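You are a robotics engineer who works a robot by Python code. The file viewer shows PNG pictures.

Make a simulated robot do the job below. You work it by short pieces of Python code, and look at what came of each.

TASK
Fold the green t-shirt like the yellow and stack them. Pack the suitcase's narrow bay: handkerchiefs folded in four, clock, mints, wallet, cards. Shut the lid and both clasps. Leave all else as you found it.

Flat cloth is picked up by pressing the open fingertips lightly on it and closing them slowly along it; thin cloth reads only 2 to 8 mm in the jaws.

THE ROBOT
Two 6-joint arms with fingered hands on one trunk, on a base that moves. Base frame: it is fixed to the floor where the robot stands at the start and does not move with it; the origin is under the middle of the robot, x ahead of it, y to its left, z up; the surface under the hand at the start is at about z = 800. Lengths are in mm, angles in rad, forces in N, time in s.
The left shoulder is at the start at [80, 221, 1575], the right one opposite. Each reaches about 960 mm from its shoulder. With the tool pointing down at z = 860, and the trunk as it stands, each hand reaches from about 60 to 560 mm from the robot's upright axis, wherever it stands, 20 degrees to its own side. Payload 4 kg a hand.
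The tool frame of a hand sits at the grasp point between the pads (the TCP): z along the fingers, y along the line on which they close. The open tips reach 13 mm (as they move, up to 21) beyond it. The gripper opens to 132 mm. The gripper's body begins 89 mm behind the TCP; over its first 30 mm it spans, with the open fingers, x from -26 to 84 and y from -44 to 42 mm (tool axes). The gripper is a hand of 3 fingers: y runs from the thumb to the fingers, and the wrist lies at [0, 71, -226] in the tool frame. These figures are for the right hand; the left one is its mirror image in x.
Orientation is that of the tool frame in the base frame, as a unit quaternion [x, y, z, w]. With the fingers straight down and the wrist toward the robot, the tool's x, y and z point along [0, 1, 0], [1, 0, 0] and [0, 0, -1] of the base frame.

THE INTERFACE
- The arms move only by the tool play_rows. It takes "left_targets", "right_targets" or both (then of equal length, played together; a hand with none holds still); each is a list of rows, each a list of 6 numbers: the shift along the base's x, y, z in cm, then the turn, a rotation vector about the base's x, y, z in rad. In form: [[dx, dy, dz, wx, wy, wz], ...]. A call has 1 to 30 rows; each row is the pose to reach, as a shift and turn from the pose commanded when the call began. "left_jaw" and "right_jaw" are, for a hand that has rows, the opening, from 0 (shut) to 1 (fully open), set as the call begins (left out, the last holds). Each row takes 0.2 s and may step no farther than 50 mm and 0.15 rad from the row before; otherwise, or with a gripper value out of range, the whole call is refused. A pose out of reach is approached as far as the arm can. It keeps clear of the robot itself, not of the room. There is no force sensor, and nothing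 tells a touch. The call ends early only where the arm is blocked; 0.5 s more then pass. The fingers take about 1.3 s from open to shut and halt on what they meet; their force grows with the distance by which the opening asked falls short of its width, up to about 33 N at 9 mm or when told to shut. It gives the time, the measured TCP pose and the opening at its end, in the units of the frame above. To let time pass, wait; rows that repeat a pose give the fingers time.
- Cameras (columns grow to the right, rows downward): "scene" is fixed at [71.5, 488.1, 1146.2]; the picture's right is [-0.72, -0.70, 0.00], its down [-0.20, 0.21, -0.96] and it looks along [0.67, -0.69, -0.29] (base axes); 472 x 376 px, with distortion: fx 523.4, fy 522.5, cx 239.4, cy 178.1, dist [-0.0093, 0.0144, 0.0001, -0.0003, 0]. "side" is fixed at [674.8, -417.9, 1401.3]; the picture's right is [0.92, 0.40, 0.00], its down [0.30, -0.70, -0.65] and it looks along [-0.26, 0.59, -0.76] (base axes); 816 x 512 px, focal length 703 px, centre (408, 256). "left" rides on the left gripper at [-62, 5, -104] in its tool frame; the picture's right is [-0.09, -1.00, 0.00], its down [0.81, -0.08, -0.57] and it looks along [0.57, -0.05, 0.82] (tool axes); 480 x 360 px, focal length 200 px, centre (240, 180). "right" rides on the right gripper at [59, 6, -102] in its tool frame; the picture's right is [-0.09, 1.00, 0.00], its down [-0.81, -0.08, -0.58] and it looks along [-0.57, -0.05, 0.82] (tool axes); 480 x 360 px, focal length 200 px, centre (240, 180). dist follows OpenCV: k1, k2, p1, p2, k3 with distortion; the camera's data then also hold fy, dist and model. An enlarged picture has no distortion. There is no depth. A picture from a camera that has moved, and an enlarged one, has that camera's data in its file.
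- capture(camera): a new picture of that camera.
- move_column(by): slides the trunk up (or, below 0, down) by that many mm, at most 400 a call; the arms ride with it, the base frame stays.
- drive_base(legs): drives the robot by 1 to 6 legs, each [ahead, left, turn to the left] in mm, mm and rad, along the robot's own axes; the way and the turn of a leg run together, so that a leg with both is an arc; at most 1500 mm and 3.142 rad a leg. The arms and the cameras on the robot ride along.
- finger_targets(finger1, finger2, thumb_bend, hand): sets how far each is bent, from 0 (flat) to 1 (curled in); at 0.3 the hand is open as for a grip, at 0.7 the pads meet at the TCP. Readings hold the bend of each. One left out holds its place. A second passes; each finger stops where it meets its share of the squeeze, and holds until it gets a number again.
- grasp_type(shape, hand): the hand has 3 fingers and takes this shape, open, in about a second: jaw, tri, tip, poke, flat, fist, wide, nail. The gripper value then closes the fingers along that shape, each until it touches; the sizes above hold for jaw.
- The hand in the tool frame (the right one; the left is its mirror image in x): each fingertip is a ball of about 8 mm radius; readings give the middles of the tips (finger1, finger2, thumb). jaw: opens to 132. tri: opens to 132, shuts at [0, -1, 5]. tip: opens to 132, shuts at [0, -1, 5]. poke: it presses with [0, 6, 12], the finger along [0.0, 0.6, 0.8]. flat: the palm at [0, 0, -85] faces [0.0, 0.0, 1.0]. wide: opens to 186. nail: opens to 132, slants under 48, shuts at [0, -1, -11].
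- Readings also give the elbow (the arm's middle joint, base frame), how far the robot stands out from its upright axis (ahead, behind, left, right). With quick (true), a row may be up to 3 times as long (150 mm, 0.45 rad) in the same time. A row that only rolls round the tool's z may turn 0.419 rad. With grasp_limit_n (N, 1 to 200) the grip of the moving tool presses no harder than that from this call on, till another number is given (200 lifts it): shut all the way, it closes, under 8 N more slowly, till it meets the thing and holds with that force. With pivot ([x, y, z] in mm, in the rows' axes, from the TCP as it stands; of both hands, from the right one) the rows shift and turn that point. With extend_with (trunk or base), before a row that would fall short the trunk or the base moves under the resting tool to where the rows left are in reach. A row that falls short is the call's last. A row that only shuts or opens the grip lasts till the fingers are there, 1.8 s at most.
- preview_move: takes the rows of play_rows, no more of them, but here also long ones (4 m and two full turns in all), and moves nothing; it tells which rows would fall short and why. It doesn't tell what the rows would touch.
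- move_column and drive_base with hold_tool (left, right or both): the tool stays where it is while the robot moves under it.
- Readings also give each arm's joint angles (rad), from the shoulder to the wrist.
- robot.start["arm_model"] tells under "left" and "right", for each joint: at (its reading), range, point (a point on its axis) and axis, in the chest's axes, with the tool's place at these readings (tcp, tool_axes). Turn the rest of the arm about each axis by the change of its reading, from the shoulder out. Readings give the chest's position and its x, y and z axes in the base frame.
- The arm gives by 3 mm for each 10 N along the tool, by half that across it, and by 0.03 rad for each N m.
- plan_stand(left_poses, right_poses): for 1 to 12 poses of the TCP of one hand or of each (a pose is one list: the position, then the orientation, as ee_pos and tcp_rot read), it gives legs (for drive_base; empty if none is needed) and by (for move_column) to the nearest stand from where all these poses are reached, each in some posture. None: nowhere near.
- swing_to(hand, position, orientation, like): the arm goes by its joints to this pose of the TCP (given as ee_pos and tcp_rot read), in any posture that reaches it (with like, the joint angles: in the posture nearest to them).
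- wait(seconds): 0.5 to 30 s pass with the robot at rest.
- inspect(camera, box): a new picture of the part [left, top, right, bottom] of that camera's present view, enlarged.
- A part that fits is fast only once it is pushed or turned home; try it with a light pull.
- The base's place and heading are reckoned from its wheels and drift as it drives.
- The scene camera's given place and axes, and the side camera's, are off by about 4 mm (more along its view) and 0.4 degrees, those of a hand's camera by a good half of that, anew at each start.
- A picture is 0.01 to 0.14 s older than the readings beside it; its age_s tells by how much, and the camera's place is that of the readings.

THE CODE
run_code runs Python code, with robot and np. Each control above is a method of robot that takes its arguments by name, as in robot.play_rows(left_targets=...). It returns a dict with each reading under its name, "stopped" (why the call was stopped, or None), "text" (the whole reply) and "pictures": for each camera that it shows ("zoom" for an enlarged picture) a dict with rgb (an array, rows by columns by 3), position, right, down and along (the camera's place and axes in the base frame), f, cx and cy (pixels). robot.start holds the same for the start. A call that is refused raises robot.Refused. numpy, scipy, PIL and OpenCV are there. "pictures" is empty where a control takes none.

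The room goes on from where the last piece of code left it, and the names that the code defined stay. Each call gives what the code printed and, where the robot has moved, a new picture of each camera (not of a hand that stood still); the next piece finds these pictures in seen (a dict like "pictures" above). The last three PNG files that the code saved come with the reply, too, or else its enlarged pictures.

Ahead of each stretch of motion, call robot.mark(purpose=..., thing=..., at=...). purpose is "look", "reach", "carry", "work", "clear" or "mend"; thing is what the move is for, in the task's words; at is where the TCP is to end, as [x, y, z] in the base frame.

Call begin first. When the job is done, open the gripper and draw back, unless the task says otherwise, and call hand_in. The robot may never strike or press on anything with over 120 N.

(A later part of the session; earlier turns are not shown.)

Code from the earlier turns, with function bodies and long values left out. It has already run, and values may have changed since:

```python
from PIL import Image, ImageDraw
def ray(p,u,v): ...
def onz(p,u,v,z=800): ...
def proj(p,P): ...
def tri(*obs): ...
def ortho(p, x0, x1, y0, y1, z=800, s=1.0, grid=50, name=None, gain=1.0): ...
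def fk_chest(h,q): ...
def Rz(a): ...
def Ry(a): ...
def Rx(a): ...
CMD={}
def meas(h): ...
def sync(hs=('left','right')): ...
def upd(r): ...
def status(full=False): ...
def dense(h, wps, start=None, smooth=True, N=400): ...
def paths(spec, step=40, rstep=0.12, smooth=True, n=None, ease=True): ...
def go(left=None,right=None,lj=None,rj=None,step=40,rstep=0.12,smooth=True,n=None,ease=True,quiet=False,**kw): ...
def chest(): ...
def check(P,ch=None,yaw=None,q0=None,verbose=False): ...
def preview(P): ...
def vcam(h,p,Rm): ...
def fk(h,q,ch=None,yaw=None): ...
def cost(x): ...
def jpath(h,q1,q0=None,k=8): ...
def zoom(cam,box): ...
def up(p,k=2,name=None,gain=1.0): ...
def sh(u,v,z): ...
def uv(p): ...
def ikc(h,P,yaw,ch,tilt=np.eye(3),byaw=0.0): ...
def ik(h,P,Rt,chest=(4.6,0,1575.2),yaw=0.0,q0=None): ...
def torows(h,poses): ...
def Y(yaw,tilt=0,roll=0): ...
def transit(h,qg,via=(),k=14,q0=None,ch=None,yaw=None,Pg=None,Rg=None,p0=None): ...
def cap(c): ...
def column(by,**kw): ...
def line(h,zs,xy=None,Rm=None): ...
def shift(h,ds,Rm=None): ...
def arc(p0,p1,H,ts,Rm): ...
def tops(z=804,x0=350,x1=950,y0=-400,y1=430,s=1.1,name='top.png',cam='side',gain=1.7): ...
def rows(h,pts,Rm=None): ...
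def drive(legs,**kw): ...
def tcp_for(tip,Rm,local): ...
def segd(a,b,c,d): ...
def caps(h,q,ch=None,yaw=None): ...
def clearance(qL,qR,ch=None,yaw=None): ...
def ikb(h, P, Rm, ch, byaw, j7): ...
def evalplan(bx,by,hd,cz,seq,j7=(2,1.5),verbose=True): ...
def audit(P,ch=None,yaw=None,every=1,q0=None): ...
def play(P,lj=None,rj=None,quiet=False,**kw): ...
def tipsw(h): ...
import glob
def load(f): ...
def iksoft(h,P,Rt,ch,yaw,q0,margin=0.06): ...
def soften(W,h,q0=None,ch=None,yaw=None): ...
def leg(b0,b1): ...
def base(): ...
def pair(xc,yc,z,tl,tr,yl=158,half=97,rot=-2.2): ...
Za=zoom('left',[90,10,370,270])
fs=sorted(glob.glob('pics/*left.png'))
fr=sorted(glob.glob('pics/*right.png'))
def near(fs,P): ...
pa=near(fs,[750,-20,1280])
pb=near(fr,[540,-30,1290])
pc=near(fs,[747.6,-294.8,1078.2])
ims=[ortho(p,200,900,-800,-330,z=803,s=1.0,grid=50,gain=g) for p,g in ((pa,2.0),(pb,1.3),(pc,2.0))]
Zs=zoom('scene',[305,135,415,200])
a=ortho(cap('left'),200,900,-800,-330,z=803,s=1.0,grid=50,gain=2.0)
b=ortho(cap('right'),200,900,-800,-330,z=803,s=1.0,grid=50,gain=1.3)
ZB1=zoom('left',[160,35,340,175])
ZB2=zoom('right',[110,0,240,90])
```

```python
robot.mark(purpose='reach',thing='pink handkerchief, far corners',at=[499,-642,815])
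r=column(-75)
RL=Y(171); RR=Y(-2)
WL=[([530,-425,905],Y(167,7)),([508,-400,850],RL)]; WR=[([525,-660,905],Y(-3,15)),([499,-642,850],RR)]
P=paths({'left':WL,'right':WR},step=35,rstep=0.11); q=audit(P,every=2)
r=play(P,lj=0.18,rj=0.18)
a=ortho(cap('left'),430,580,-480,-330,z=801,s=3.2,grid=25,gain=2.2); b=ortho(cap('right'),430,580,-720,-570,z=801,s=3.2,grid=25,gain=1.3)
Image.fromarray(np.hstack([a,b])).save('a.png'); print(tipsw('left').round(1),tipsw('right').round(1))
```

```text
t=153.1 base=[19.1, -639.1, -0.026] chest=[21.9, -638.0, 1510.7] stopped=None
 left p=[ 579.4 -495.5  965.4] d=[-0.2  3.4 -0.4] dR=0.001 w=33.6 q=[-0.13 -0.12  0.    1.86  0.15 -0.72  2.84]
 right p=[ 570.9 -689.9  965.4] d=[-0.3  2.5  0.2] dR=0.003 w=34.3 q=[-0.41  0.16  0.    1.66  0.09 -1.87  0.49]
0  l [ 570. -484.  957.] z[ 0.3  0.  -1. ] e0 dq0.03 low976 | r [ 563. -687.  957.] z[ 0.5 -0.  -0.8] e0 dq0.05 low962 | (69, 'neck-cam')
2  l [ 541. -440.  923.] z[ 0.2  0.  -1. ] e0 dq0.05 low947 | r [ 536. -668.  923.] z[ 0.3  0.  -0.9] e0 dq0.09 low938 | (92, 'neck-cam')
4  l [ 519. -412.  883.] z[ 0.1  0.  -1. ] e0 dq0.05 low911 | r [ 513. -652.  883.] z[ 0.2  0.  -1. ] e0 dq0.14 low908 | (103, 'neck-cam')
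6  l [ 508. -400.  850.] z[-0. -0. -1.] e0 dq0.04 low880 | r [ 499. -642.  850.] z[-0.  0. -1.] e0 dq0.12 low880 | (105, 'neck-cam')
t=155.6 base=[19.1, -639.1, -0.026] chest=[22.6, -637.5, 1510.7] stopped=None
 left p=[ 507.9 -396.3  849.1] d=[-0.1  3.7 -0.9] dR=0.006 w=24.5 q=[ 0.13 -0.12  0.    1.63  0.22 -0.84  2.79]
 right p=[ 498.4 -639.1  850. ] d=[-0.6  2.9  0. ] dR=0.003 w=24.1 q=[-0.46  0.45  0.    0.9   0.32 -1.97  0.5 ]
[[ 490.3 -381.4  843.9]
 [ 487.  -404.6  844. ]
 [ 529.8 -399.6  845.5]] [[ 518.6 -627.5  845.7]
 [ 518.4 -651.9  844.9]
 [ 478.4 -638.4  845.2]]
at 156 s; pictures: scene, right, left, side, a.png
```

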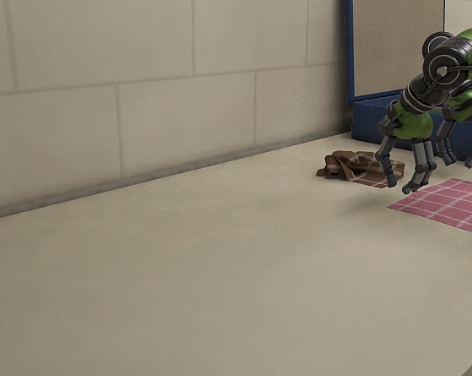

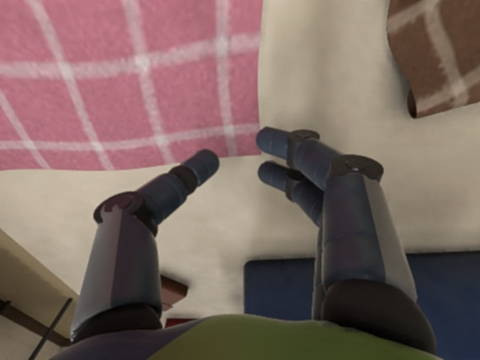

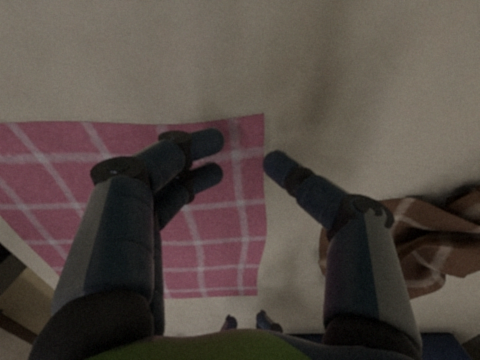

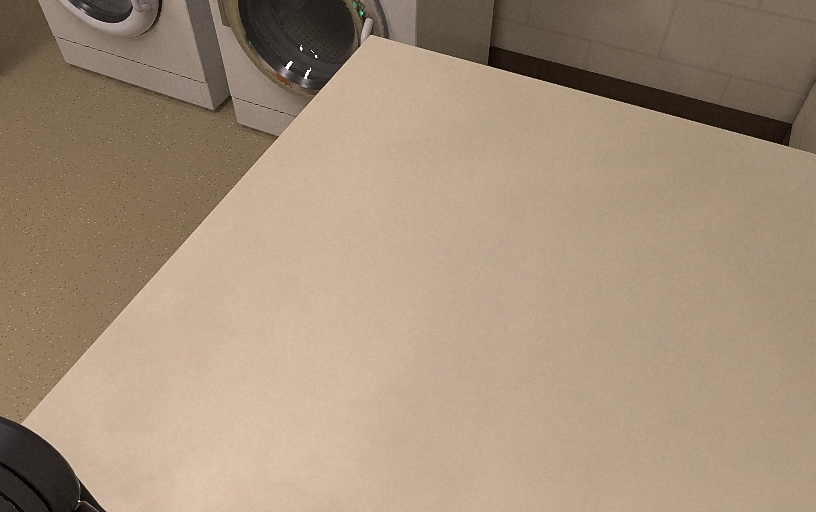

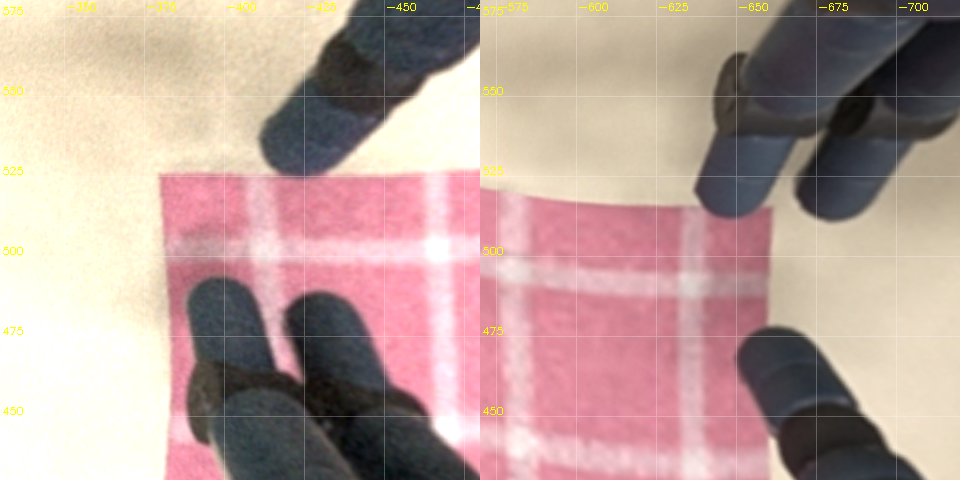

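```python
sync()
RL=Y(171,-1.5); RR=Y(-2,1.5)
zs=[835,822,815,812,811]
r=play({'left':line('left',zs,(504.5,-402),RL),'right':line('right',zs,(496.5,-640),RR)},quiet=True); status()
print(tipsw('left').round(1),tipsw('right').round(1))
robot.mark(purpose='work',thing='pink handkerchief: first fold',at=[272,-628,822])
ds=[[-3,0,0],[-7,0,0],[-10,0,0],[-10,0,0]]
r=play({'left':shift('left',ds),'right':shift('right',ds)},lj=0,rj=0,grasp_limit_n=7,quiet=True); status(True)
Za=zoom('left',[170,90,330,210]); Zb=zoom('right',[170,90,330,210])
Image.fromarray(np.hstack([up(Za,1,None,2.4),up(Zb,1,None,1.4)])).save('a.png')
```

```text
t=157.3 base=[19.0, -639.1, -0.026] chest=[20.0, -638.1, 1510.9] stopped=None
 left p=[ 505.7 -402.9  814.4] d=[ 1.2 -0.9  3.4] dR=0.007 w=24.5 q=[ 0.11 -0.09  0.    1.5   0.22 -0.76  2.8 ]
 right p=[ 496.7 -639.8  815. ] d=[0.2 0.2 4. ] dR=0.013 w=24.8 q=[-0.46  0.5   0.    0.71  0.3  -1.82  0.45]
[[ 487.8 -388.1  809.6]
 [ 484.8 -411.4  809.9]
 [ 525.8 -406.   810.4]] [[ 516.2 -628.   810.8]
 [ 516.8 -652.6  810.1]
 [ 477.3 -639.1  810.9]]
t=158.8 base=[19.0, -639.1, -0.026] chest=[19.5, -637.9, 1510.8] stopped=None
 left p=[ 495.3 -402.9  815.2] d=[ 0.8 -0.9  4.2] dR=0.007 w=0.7 q=[ 0.11 -0.11  0.    1.52  0.22 -0.76  2.79]
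   tips=[[-12.2, 7.4, 5.8], [11.8, 6.2, 5.8], [0.1, -13.0, 3.9]] bend=[0.7, 0.7, 0.68]
 right p=[ 486.8 -639.5  814.8] d=[0.3 0.5 3.8] dR=0.008 w=0.0 q=[-0.47  0.45  0.    0.79  0.31 -1.84  0.46]
   tips=[[11.8, 5.3, 4.7], [-11.8, 6.6, 4.9], [-0.5, -6.8, 2.5]] bend=[0.71, 0.71, 0.71]
at 159 s; pictures: scene, right, left, side, a.png
```

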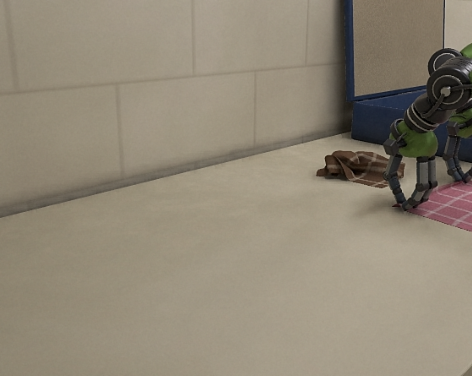

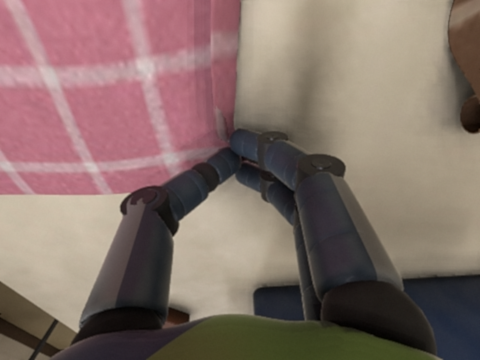

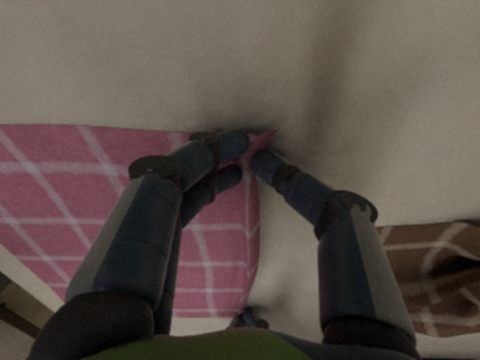

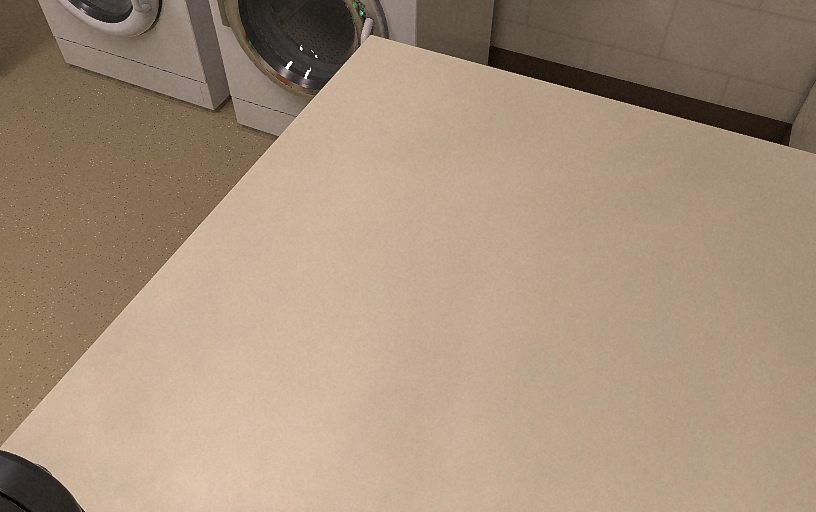

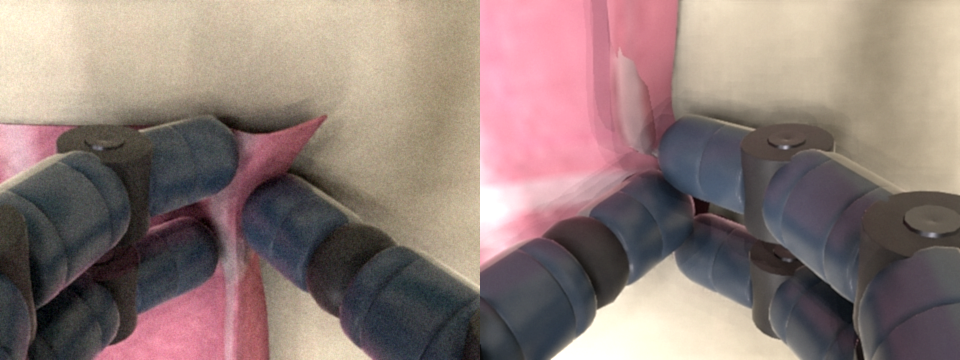

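```python
A0={'left':np.array([495,-402,815.]),'right':np.array([487,-640,815.])}
A1={'left':np.array([282,-389,822.]),'right':np.array([267,-622,822.])}
def foldarc(h,ts,H,tilt1,yaw0,dyaw=0):
    out=[]
    for t in ts:
        p=arc(A0[h],A1[h],H,[t],None)[0][0]
        out.append((p,Y(yaw0+dyaw*t,tilt1*min(1,t*2))))
    return out
ts=np.linspace(0,1,15)[1:]
FL=foldarc('left',ts,85,8,171); FR=foldarc('right',ts,85,26,-2,-3)
P={'left':[CMD['left']]+FL,'right':[CMD['right']]+FR}; q=audit(P,every=3)
r=play({h:P[h][:4] for h in P},lj=0,rj=0,grasp_limit_n=200,quiet=True); status(True)
```

```text
0  l [ 494. -402.  811.] z[-0.  0. -1.] e0 dq0.03 low840 | r [ 486. -640.  811.] z[ 0.  0. -1.] e0 dq0.05 low840 | (102, 'neck-cam')
3  l [ 461. -400.  869.] z[ 0.1  0.  -1. ] e0 dq0.09 low897 | r [ 451. -637.  869.] z[ 0.2  0.  -1. ] e0 dq0.17 low892 | (102, 'neck-cam')
6  l [ 408. -397.  901.] z[ 0.1  0.  -1. ] e0 dq0.06 low927 | r [ 397. -633.  901.] z[ 0.4  0.  -0.9] e0 dq0.10 low915 | (103, 'neck-cam')
9  l [ 350. -393.  896.] z[ 0.1  0.  -1. ] e0 dq0.07 low922 | r [ 337. -628.  896.] z[ 0.4  0.  -0.9] e0 dq0.05 low907 | (103, 'neck-cam')
12  l [ 302. -390.  858.] z[ 0.1  0.  -1. ] e0 dq0.12 low883 | r [ 288. -624.  858.] z[ 0.4  0.  -0.9] e0 dq0.06 low869 | (102, 'neck-cam')
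14  l [ 282. -389.  822.] z[ 0.1  0.  -1. ] e0 dq0.12 low847 | r [ 267. -622.  822.] z[ 0.4  0.  -0.9] e0 dq0.06 low833 | (102, 'neck-cam')
t=160.6 base=[19.0, -639.1, -0.026] chest=[22.0, -637.7, 1510.7] stopped=None
 left p=[ 461.5 -400.9  868.9] d=[ 0.9 -1.  -0.2] dR=0.007 w=1.0 q=[ 0.13 -0.28  0.    1.82  0.23 -0.82  2.78]
   tips=[[-12.8, 0.8, 3.0], [11.5, 2.8, 3.7], [0.4, -8.1, 1.5]] bend=[0.73, 0.73, 0.68]
 right p=[ 452.3 -637.   868.2] d=[ 0.9  0.1 -0.9] dR=0.007 w=0.0 q=[-0.55  0.17  0.    1.39  0.3  -1.97  0.62]
   tips=[[12.0, -1.1, 3.0], [-11.7, -2.4, 1.9], [-0.7, 0.4, -0.1]] bend=[0.74, 0.75, 0.75]
at 161 s; pictures: scene, right, left, side
```

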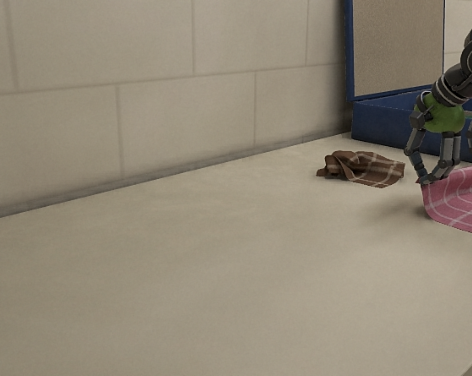

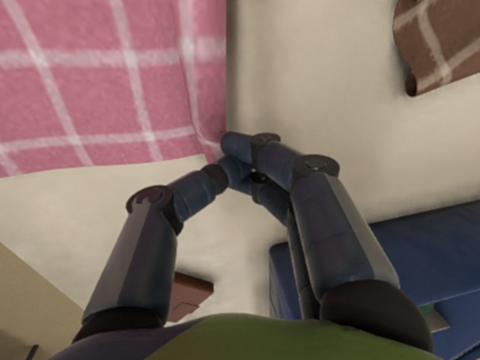

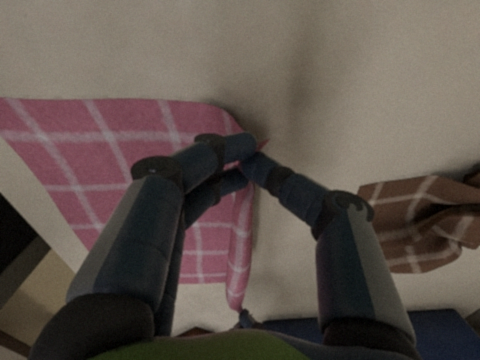

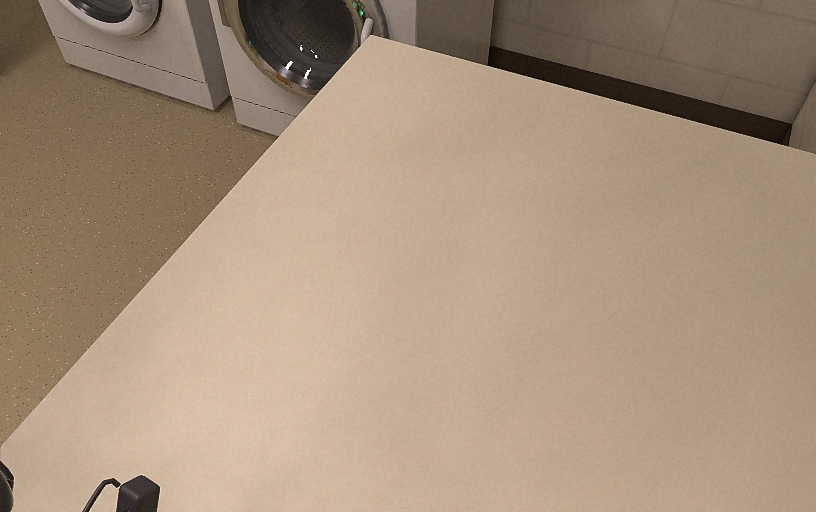

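```python
r=play({h:P[h][4:13] for h in P})
a=ortho(cap('left'),180,460,-680,-330,z=803,s=1.5,grid=25,gain=2.2); b=ortho(cap('right'),180,460,-680,-330,z=803,s=1.5,grid=25,gain=1.3)
Image.fromarray(np.hstack([a,b])).save('a.png')
```

```text
t=163.1 base=[19.1, -639.1, -0.026] chest=[20.7, -637.9, 1510.7] stopped=None
 left p=[ 379.1 -396.2  903.2] d=[76.6 -5.9 45. ] dR=0.007 w=1.0 q=[ 0.22 -0.55  0.    2.08  0.36 -0.76  2.62]
 right p=[ 357.1 -629.6  901.9] d=[68.9 -5.9 43.7] dR=0.013 w=0.0 q=[-0.81 -0.16  0.    1.85  0.21 -1.82  0.88]
at 163 s; pictures: scene, right, left, side, a.png
```

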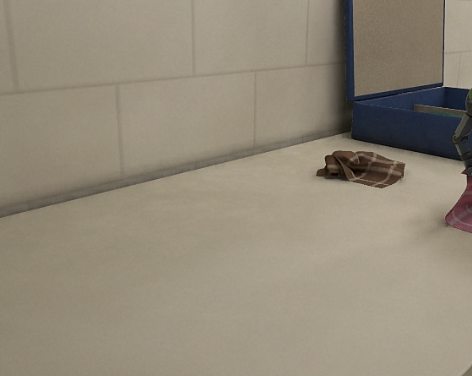

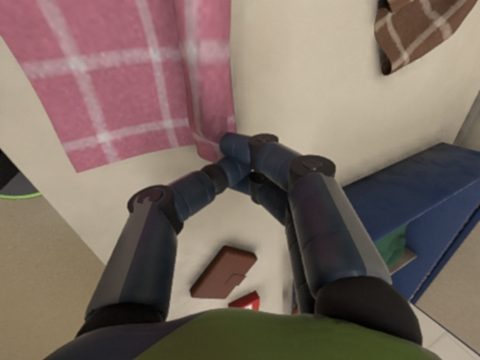

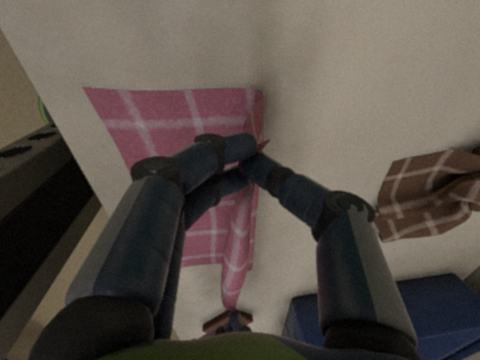

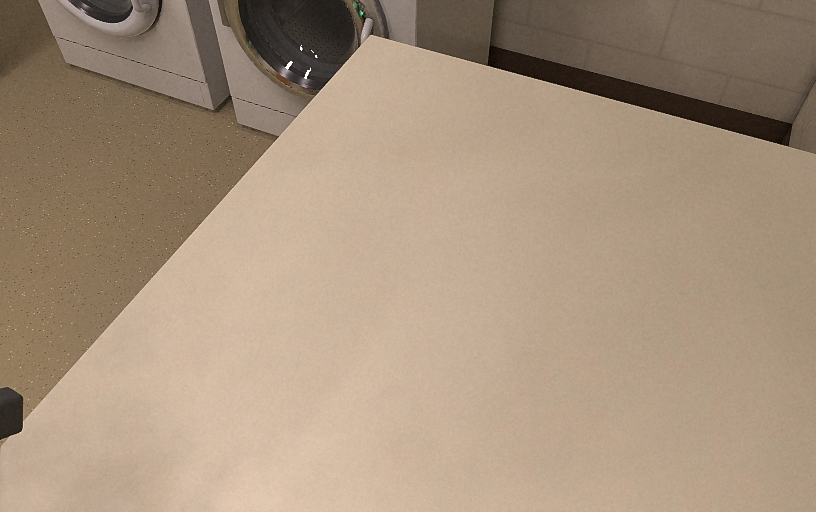

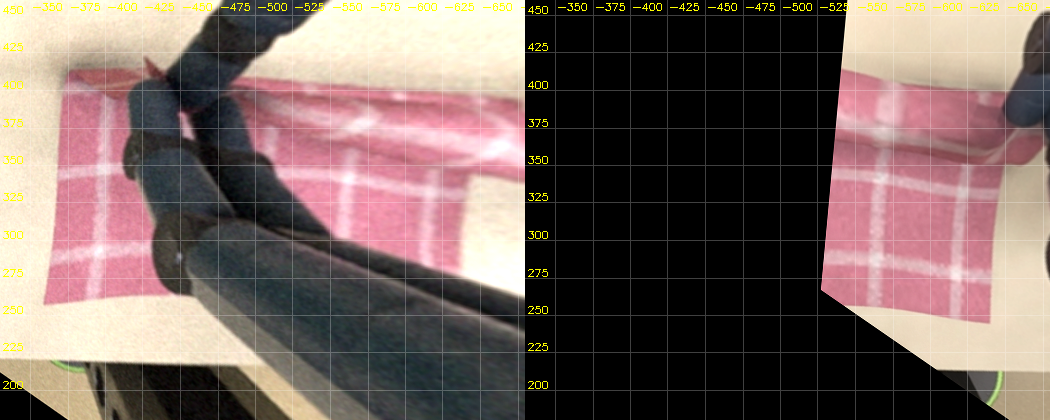

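```python
print(r['text']); print(r.keys())
```

```text
time: 163.1
left_ee_pos: [379.1, -396.2, 903.2]
left_tcp_rot: [-0.649, 0.758, -0.045, 0.05]
left_width: 1.0
left_shape: jaw
left_bend: [0.73, 0.73, 0.69]
left_fingertips: [[-12.8, 0.8, 3.0], [11.5, 2.8, 3.7], [0.9, -8.3, 1.4]]
left_joint angles: [0.222, -0.546, 0.0, 2.075, 0.36, -0.757, 2.621]
left_elbow: [-55.0, -452.0, 1171.0]
left hand out of reach, approached as far as the arm can: row 5 (row 5: the arm would meet the robot's body; short by 10.0 mm and 0.0 rad)
right_ee_pos: [357.1, -629.6, 901.9]
right_tcp_rot: [0.712, 0.666, 0.164, 0.152]
right_width: 0.0
right_shape: jaw
right_bend: [0.74, 0.75, 0.75]
right_fingertips: [[12.0, -1.1, 3.0], [-11.7, -2.4, 1.9], [-0.7, 0.4, -0.1]]
right_joint angles: [-0.808, -0.162, 0.0, 1.848, 0.211, -1.824, 0.876]
right_elbow: [77.0, -878.0, 1135.0]
left joints allow a turn about the tool's z of: [0.0, -0.175]
right joints allow a turn about the tool's z of: [1.92, -0.349]
trunk travel left (down, up): [-763.0, 77.0]
robot x, y, heading: [19.1, -639.1, -0.026]
stands out: [410.0, 290.0, 340.0, 320.0]
chest position: [20.7, -637.9, 1510.7]
chest axes: [[0.9997, -0.0255, -0.001], [0.0255, 0.9997, -0.0004], [0.001, 0.0004, 1.0]]
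dict_keys(['stopped', 'text', 'time', 'left_ee_pos', 'left_tcp_rot', 'left_width', 'left_shape', 'left_bend', 'left_fingertips', 'left_joint angles', 'left_elbow', 'left hand out of reach, approached as far as the arm can', 'right_ee_pos', 'right_tcp_rot', 'right_width', 'right_shape', 'right_bend', 'right_fingertips', 'right_joint angles', 'right_elbow', "left joints allow a turn about the tool's z of", "right joints allow a turn about the tool's z of", 'trunk travel left (down, up)', 'robot x, y, heading', 'stands out', 'chest position', 'chest axes', 'pictures'])
at 163 s; pictures: none, as the robot has not moved
```

```python
_play=play
def play(P,lj=None,rj=None,quiet=False,**kw):
    n=len(next(iter(P.values()))); i=0; r=None
    lim=0.449 if kw.get('quick') else 0.1495
    while i<n:
        m=min(30,n-i)
        if 30<n-i<=60: m=(n-i+1)//2
        for h in P:
            rw=np.vstack([np.zeros(6),np.array(torows(h,P[h][i:i+m]))]); st=np.linalg.norm(np.diff(rw[:,3:],axis=0),axis=1)
            bad=np.where(st>lim)[0]
            if len(bad): m=max(1,min(m,int(bad[0])))
        a=dict(kw)
        for h in P: a[h+'_targets']=torows(h,P[h][i:i+m])
        if lj is not None and 'left' in P: a['left_jaw']=lj
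        if rj is not None and 'right' in P: a['right_jaw']=rj
        r=upd(robot.play_rows(**a))
        for h in P: CMD[h]=(np.array(P[h][i+m-1][0]),np.array(P[h][i+m-1][1]))
        short=[(k,v) for k,v in r.items() if 'reach' in k or 'short' in k]
        if r['stopped'] or short:
            print('ENDED EARLY in rows',i,i+m,':',r['stopped'],short); status(); sync(list(P)); raise RuntimeError('call ended early')
        i+=m
    if not quiet: status()
    return r
def ok(P):
    t=robot.preview_move(**{h+'_targets':torows(h,P[h][:30]) for h in P})['text']
    good='every row is in reach' in t
    if not good: print(t.split('left fingertips')[0].split('right fingertips')[0])
    return good
sync()
WL=[([350,-392,892],Y(171,-2)),([318,-387,868],Y(171,-13)),([298,-384,842],Y(171,-20))]
WR=[([331,-626,892],Y(-3,26)),([301,-622,868],Y(-3,26)),([281,-620,842],Y(-3,26))]
P=paths({'left':WL,'right':WR},step=18,rstep=0.08); q=audit(P,every=3); print(q,ok(P))
```

```text
0  l [ 372. -395.  901.] z[ 0.1 -0.  -1. ] e0 dq0.05 low928 | r [ 351. -629.  900.] z[ 0.4  0.  -0.9] e0 dq0.01 low911 | (103, 'wrist-wrist')
3  l [ 335. -390.  882.] z[-0.1 -0.  -1. ] e0 dq0.06 low908 | r [ 317. -624.  883.] z[ 0.4  0.  -0.9] e0 dq0.03 low893 | (103, 'wrist-wrist')
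6  l [ 302. -385.  849.] z[-0.3  0.  -0.9] e0 dq0.05 low866 | r [ 285. -620.  849.] z[ 0.4  0.  -0.9] e0 dq0.04 low860 | (108, 'fore-wrist')
7  l [ 298. -384.  842.] z[-0.3  0.  -0.9] e0 dq0.03 low858 | r [ 281. -620.  842.] z[ 0.4  0.  -0.9] e0 dq0.02 low853 | (108, 'fore-wrist')
{'left': array([ 0.25, -0.43,  0.  ,  1.89,  0.19, -1.15,  2.73]), 'right': array([-1.02, -0.25,  0.  ,  1.75,  0.22, -1.6 ,  1.03])} True
at 163 s; pictures: scene, side
```

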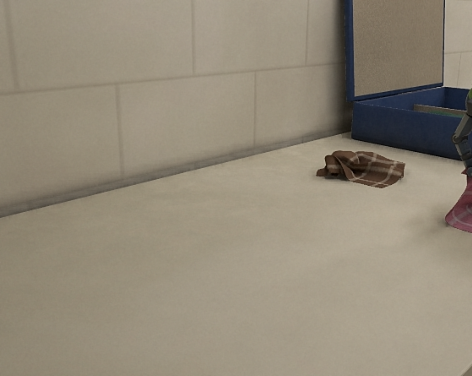

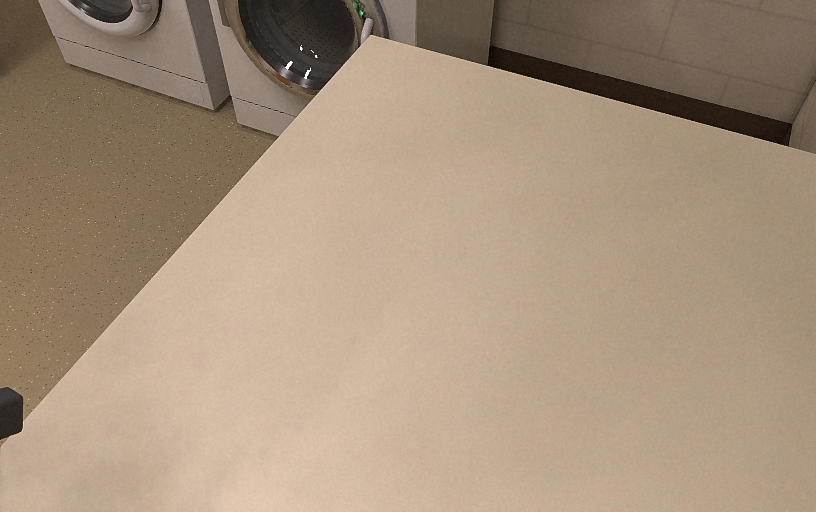

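```python
r=play(P)
a=ortho(cap('left'),180,460,-680,-330,z=804,s=1.5,grid=25,gain=2.2); b=ortho(cap('right'),180,460,-680,-330,z=804,s=1.5,grid=25,gain=1.3)
Image.fromarray(np.hstack([a,b])).save('a.png')
```

```text
t=165.4 base=[19.1, -639.1, -0.026] chest=[20.0, -638.1, 1510.7] stopped=None
 left p=[ 297.1 -384.2  842.1] d=[-0.9 -0.2  0.1] dR=0.004 w=0.7 q=[ 0.25 -0.45  0.    1.9   0.19 -1.14  2.73]
 right p=[ 280.9 -619.9  842. ] d=[-0.1  0.1  0. ] dR=0.007 w=0.0 q=[-1.03 -0.26  0.    1.75  0.22 -1.6   1.04]
at 166 s; pictures: scene, right, left, side, a.png
```

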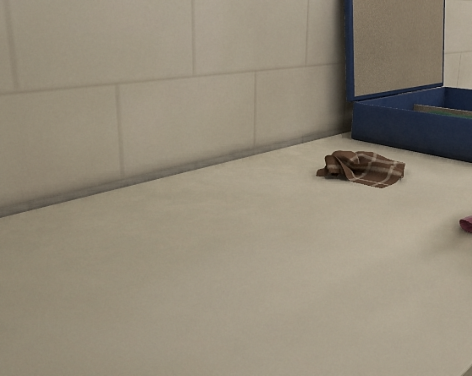

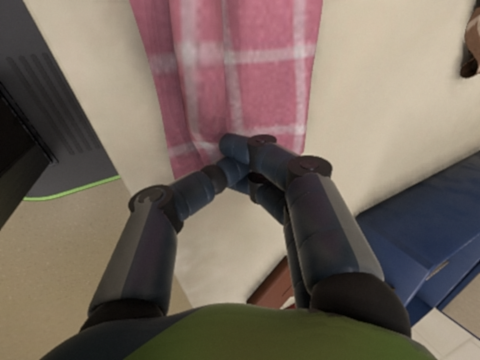

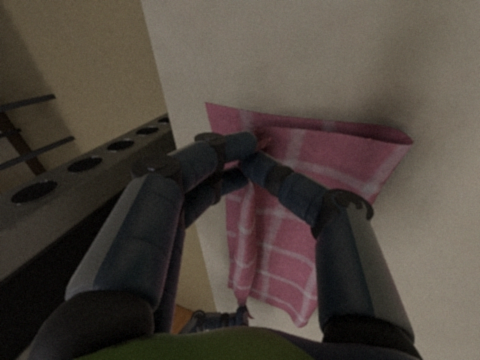

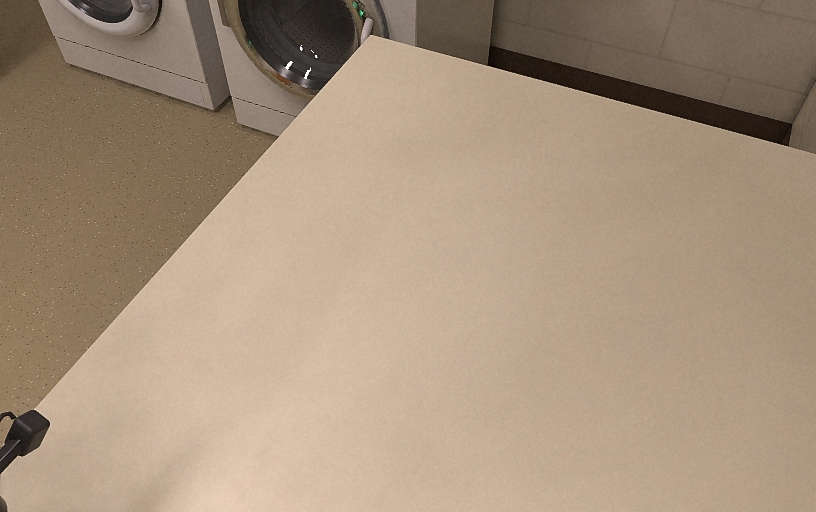

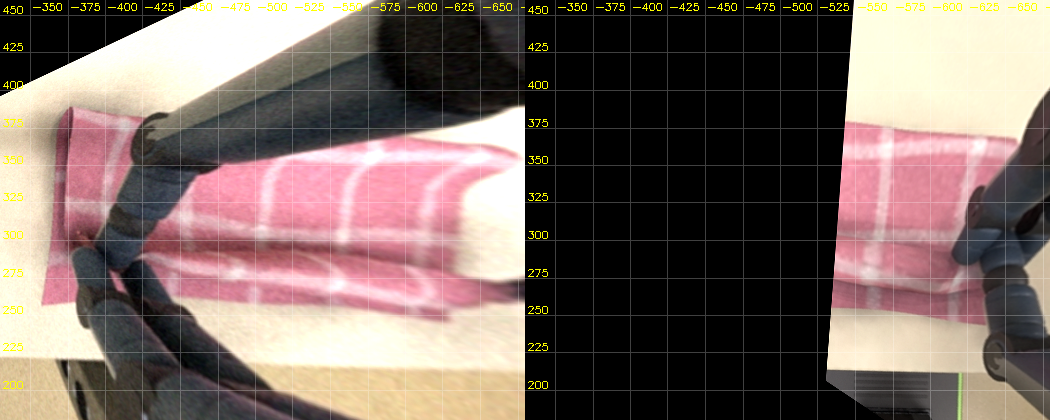

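```python
WL=[([325,-387,866],Y(171,-14)),([358,-390,880],Y(171,-8)),([330,-387,853],Y(171,-14)),([306,-384,830],Y(171,-17)),([299,-383,822],Y(171,-18))]
WR=[([313,-622,866],Y(-3,26)),([350,-626,880],Y(-3,26)),([320,-622,853],Y(-3,26)),([295,-620,830],Y(-3,26)),([288,-619,822],Y(-3,26))]
P=paths({'left':WL,'right':WR},step=18,rstep=0.08)
if ok(P): r=play(P)
a=ortho(cap('left'),180,460,-680,-330,z=804,s=1.5,grid=25,gain=2.2); b=ortho(cap('right'),180,460,-680,-330,z=804,s=1.5,grid=25,gain=1.3)
Image.fromarray(np.hstack([a,b])).save('a.png')
```

```text
t=168.4 base=[19.1, -639.1, -0.026] chest=[20.0, -638.2, 1510.7] stopped=None
 left p=[ 298.8 -383.3  822.1] d=[-0.2 -0.3  0.1] dR=0.007 w=0.7 q=[ 0.26 -0.45  0.    1.84  0.22 -1.05  2.69]
 right p=[ 287.1 -619.1  821.8] d=[-0.9 -0.1 -0.2] dR=0.006 w=0.0 q=[-1.01 -0.23  0.    1.67  0.22 -1.55  1.01]
at 168 s; pictures: scene, right, left, side, a.png
```

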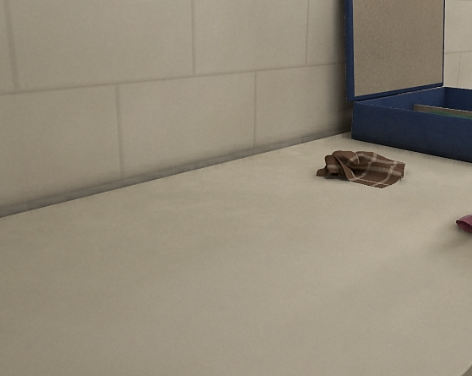

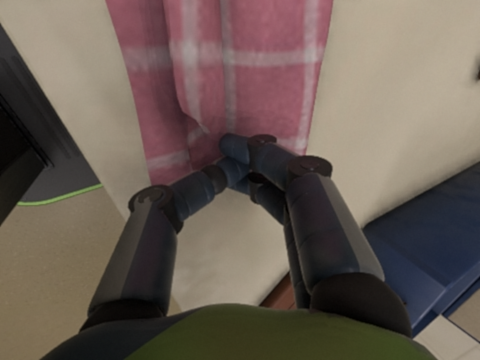

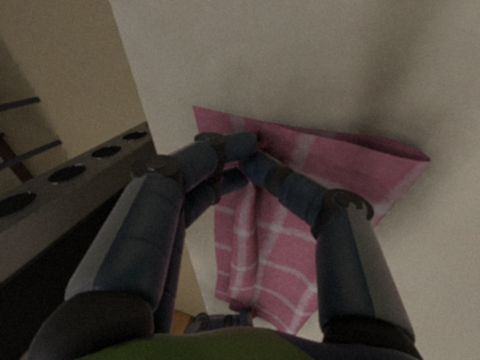

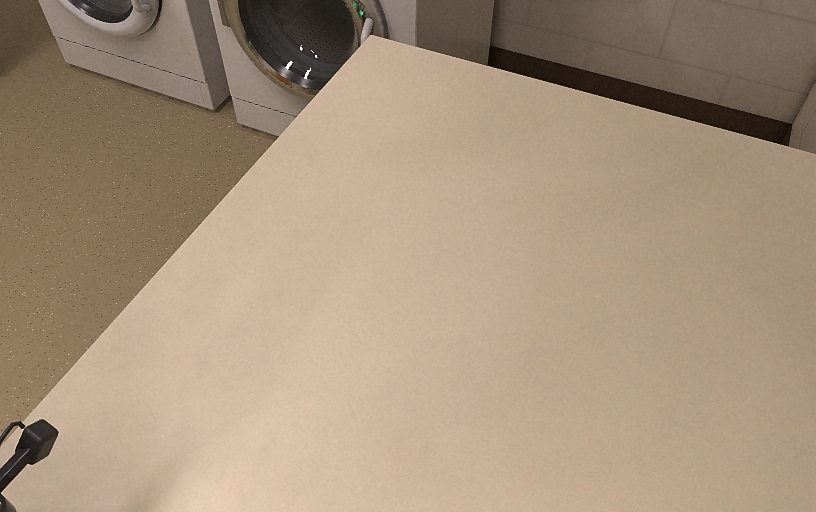

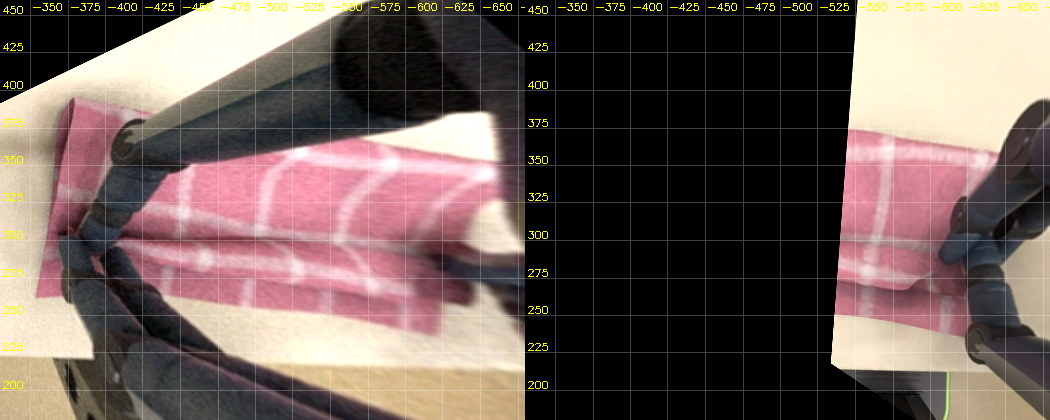

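```python
robot.mark(purpose='clear',thing='pink handkerchief',at=[320,-620,905])
WL=[([297,-383,824],Y(171,-18)),([294,-383,832],Y(171,-18)),([296,-380,856],Y(171,-17)),([312,-372,890],Y(171,-14)),([335,-362,915],Y(171,-10))]
WR=[([286,-619,824],Y(-3,26)),([282,-619,832],Y(-3,26)),([282,-619,856],Y(-3,26)),([295,-612,885],Y(-8,24)),([312,-600,905],Y(-14,22))]
P={'left':[(np.array(p,float),m) for p,m in WL],'right':[(np.array(p,float),m) for p,m in WR]}
if ok(P): r=play(P,lj=0.25,rj=0.25)
a=ortho(cap('left'),180,460,-680,-330,z=804,s=1.5,grid=25,gain=2.2); b=ortho(cap('right'),180,460,-680,-330,z=804,s=1.5,grid=25,gain=1.3)
Image.fromarray(np.hstack([a,b])).save('a.png')
```

```text
left hand would fall short: row 2, 3, 4, 5 (row 2: the arm would meet the robot's body; short by 6.0 mm and 0.0 rad; the last pose is in reach with the trunk moved by 50.0 mm; with extend_with the robot looks for a place from which the rows are in reach)
at 168 s; pictures: scene, side, a.png
```

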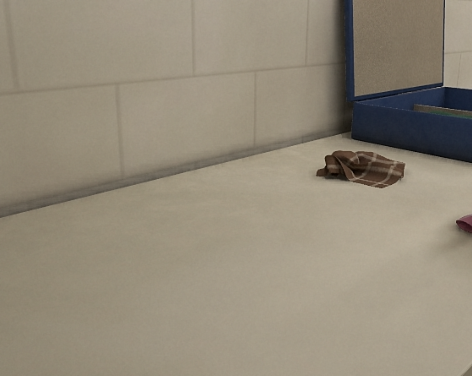

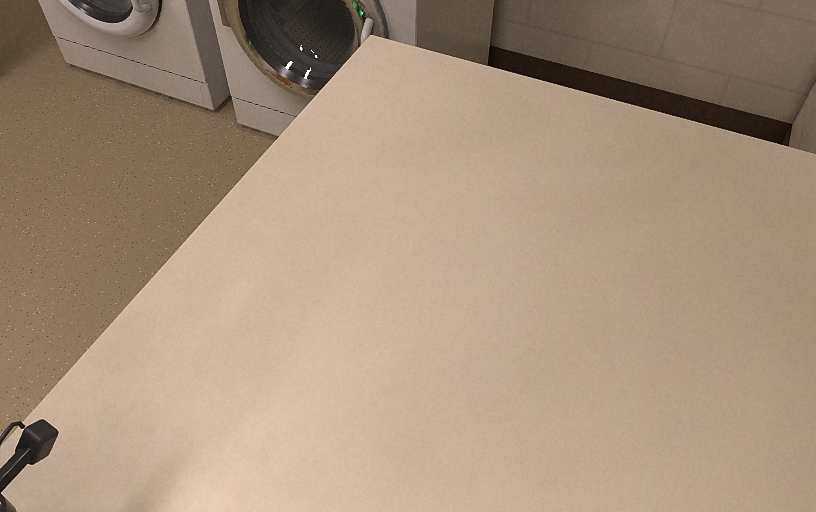

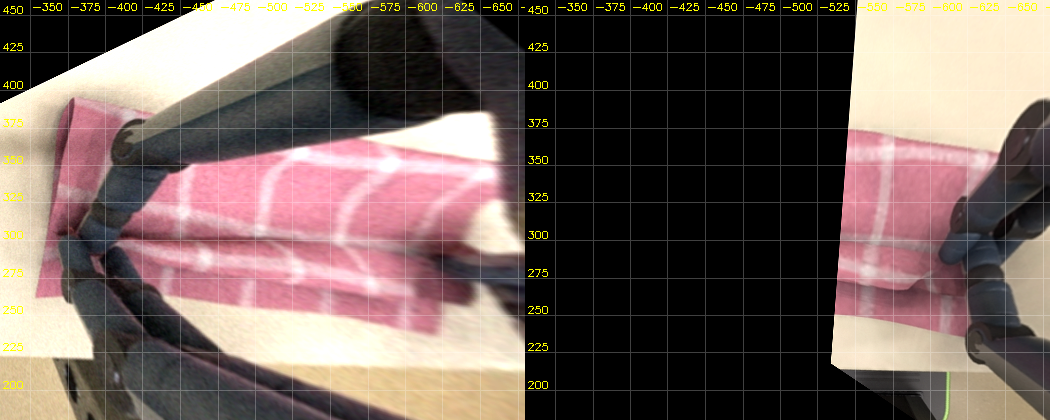

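```python
WL=[([299,-383,824],Y(171,-18)),([299,-384,832],Y(171,-19)),([304,-387,856],Y(171,-20)),([328,-393,890],Y(171,-17)),([360,-398,915],Y(171,-12))]
P={'left':[(np.array(p,float),m) for p,m in WL],'right':[(np.array(p,float),m) for p,m in WR]}
if ok(P): r=play(P,lj=0.25,rj=0.25)
a=ortho(cap('left'),180,460,-680,-330,z=804,s=1.5,grid=25,gain=2.2); b=ortho(cap('right'),180,460,-680,-330,z=804,s=1.5,grid=25,gain=1.3)
Image.fromarray(np.hstack([a,b])).save('a.png')
```

```text
t=170.1 base=[19.1, -639.1, -0.026] chest=[20.3, -637.9, 1510.7] stopped=None
 left p=[ 359.7 -398.   915.1] d=[-0.3  0.   0.1] dR=0.006 w=32.9 q=[ 0.16 -0.4   0.    2.08  0.18 -1.22  2.83]
 right p=[ 311.6 -600.3  904.8] d=[-0.4 -0.3 -0.2] dR=0.006 w=34.6 q=[-0.92 -0.18  0.    1.88  0.34 -1.75  1.15]
at 170 s; pictures: scene, right, left, side, a.png
```

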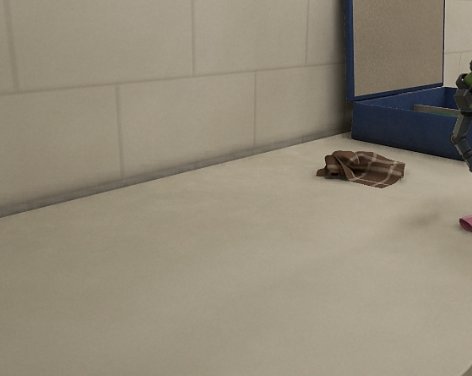

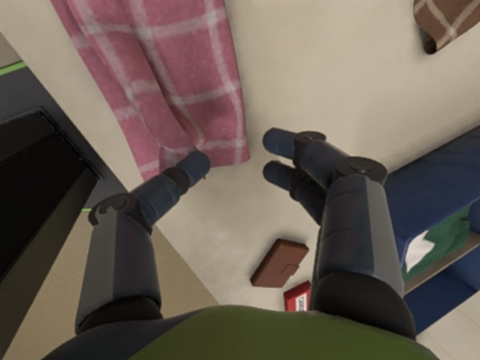

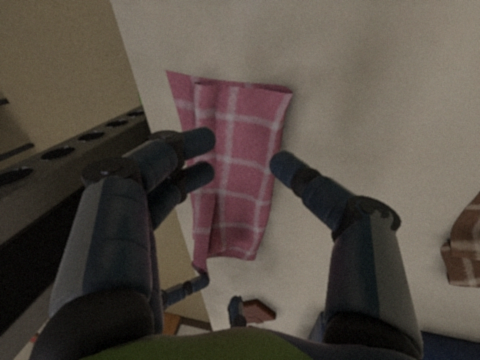

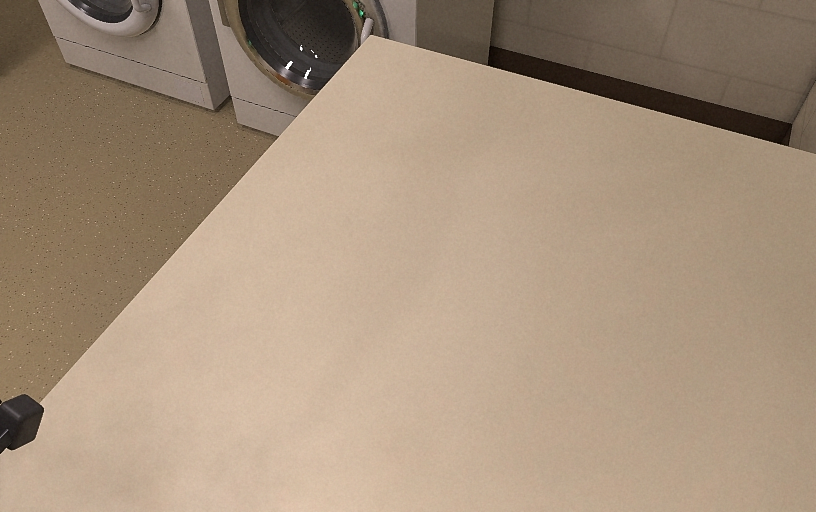

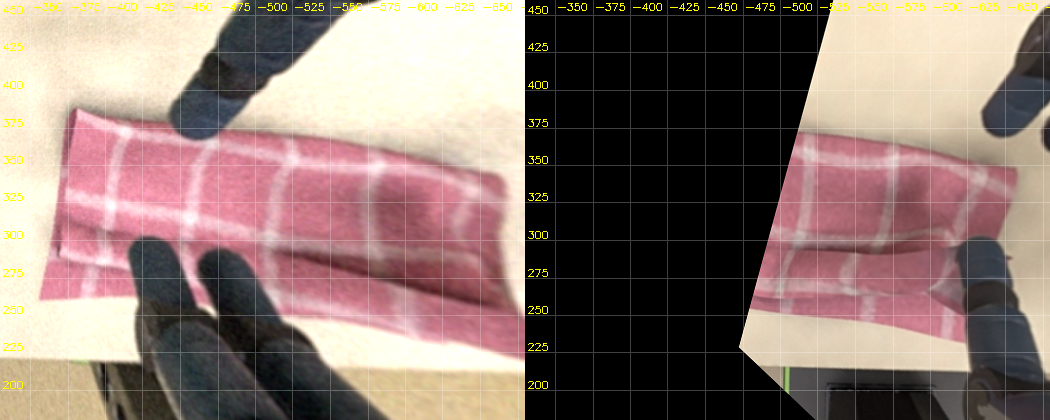

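```python
Za=zoom('left',[160,225,270,310]); Zb=zoom('right',[140,120,240,195]); Zc=zoom('left',[150,55,310,175])
_=up(Za,2,'a.png',2.4); _=up(Zb,2,'b.png',1.6); _=up(Zc,2,'c.png',2.4); status(True)
```

```text
t=170.1 base=[19.1, -639.1, -0.026] chest=[20.3, -637.9, 1510.7] stopped=None
 left p=[ 359.7 -398.   915.1] d=[-0.3  0.   0.1] dR=0.006 w=32.9 q=[ 0.16 -0.4   0.    2.08  0.18 -1.22  2.83]
   tips=[[-11.9, 24.9, 4.3], [11.9, 24.4, 6.0], [0.5, -26.2, 3.8]] bend=[0.6, 0.6, 0.6]
 right p=[ 311.6 -600.3  904.8] d=[-0.4 -0.3 -0.2] dR=0.006 w=34.6 q=[-0.92 -0.18  0.    1.88  0.34 -1.75  1.15]
   tips=[[11.6, 25.1, 5.9], [-12.5, 24.0, 5.6], [-0.2, -25.9, 3.5]] bend=[0.6, 0.6, 0.6]
at 170 s; pictures: a.png, b.png, c.png
```

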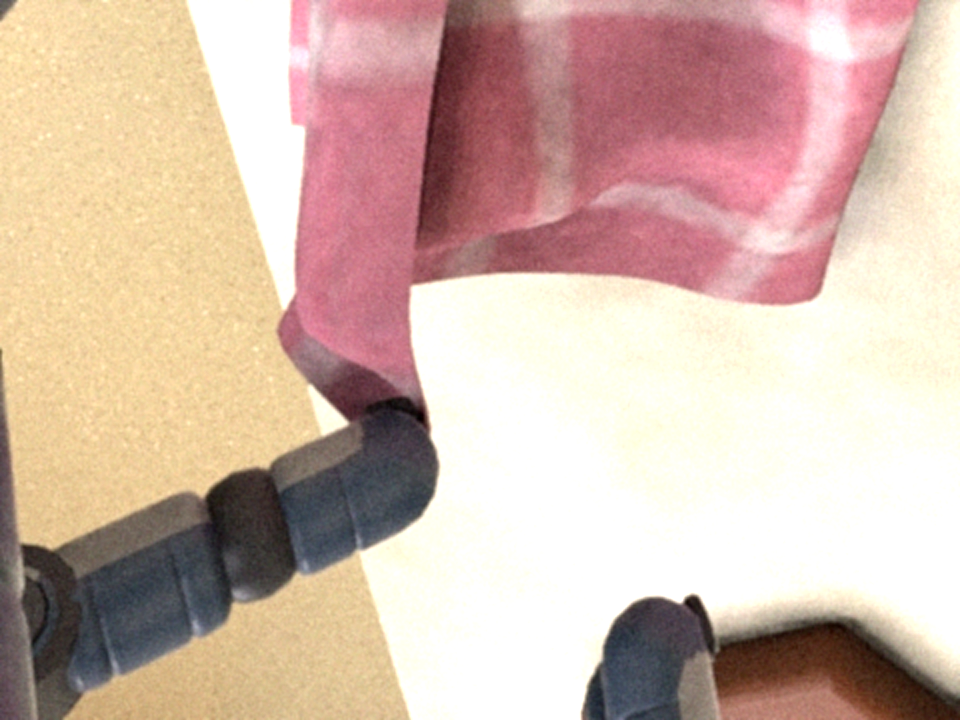

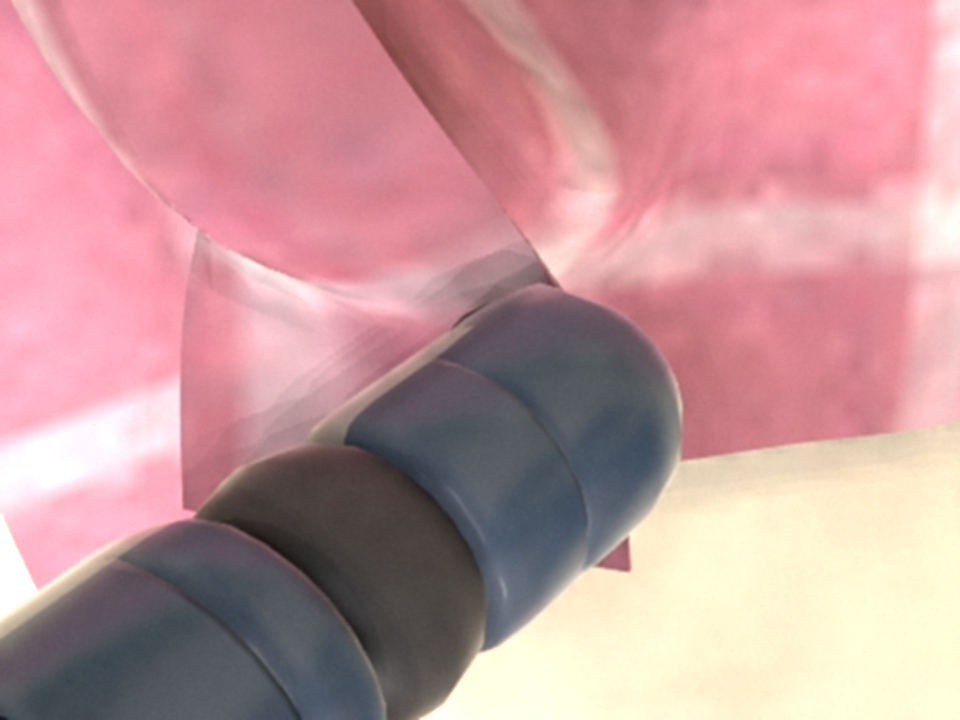

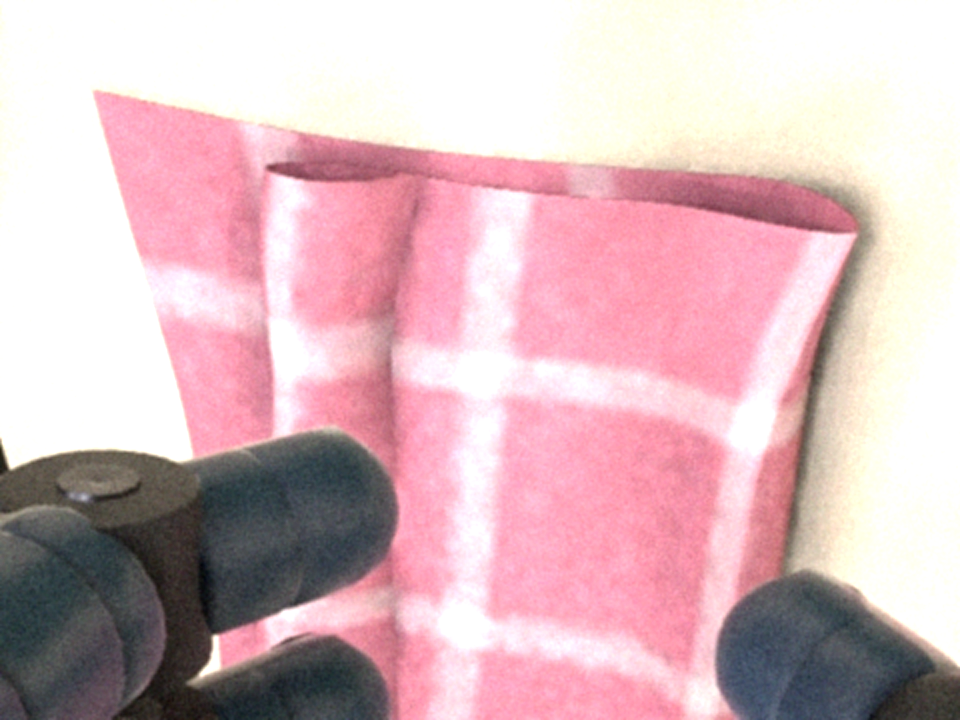

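```python
robot.mark(purpose='mend',thing='pink handkerchief: corner caught on the thumb nail',at=[298,-615,835])
WR=[([312,-604,893],Y(-11,19)),([310,-609,875],Y(-8,15)),([304,-613,855],Y(-6,11)),([299,-615,840],Y(-5,8)),([297,-615,834],Y(-5,7))]
P={'right':[(np.array(p,float),m) for p,m in WR]}
if ok(P): r=play(P,rj=0.75)
print(tipsw('right').round())
Za=zoom('left',[150,200,290,310]); _=up(Za,2,'a.png',2.4)
```

```text
t=171.8 base=[19.1, -639.1, -0.026] chest=[20.6, -637.9, 1510.7] stopped=None
 left p=[ 360.  -397.8  915. ] d=[0.  0.2 0. ] dR=0.006 w=32.9 q=[ 0.16 -0.4   0.    2.08  0.18 -1.22  2.83]
 right p=[ 297.  -615.3  834.2] d=[ 0.  -0.3  0.2] dR=0.002 w=99.0 q=[-0.8  -0.09  0.    1.57  0.45 -1.85  0.9 ]
[[ 354. -608.  836.]
 [ 353. -632.  836.]
 [ 241. -610.  823.]]
at 172 s; pictures: scene, right, side, a.png
```

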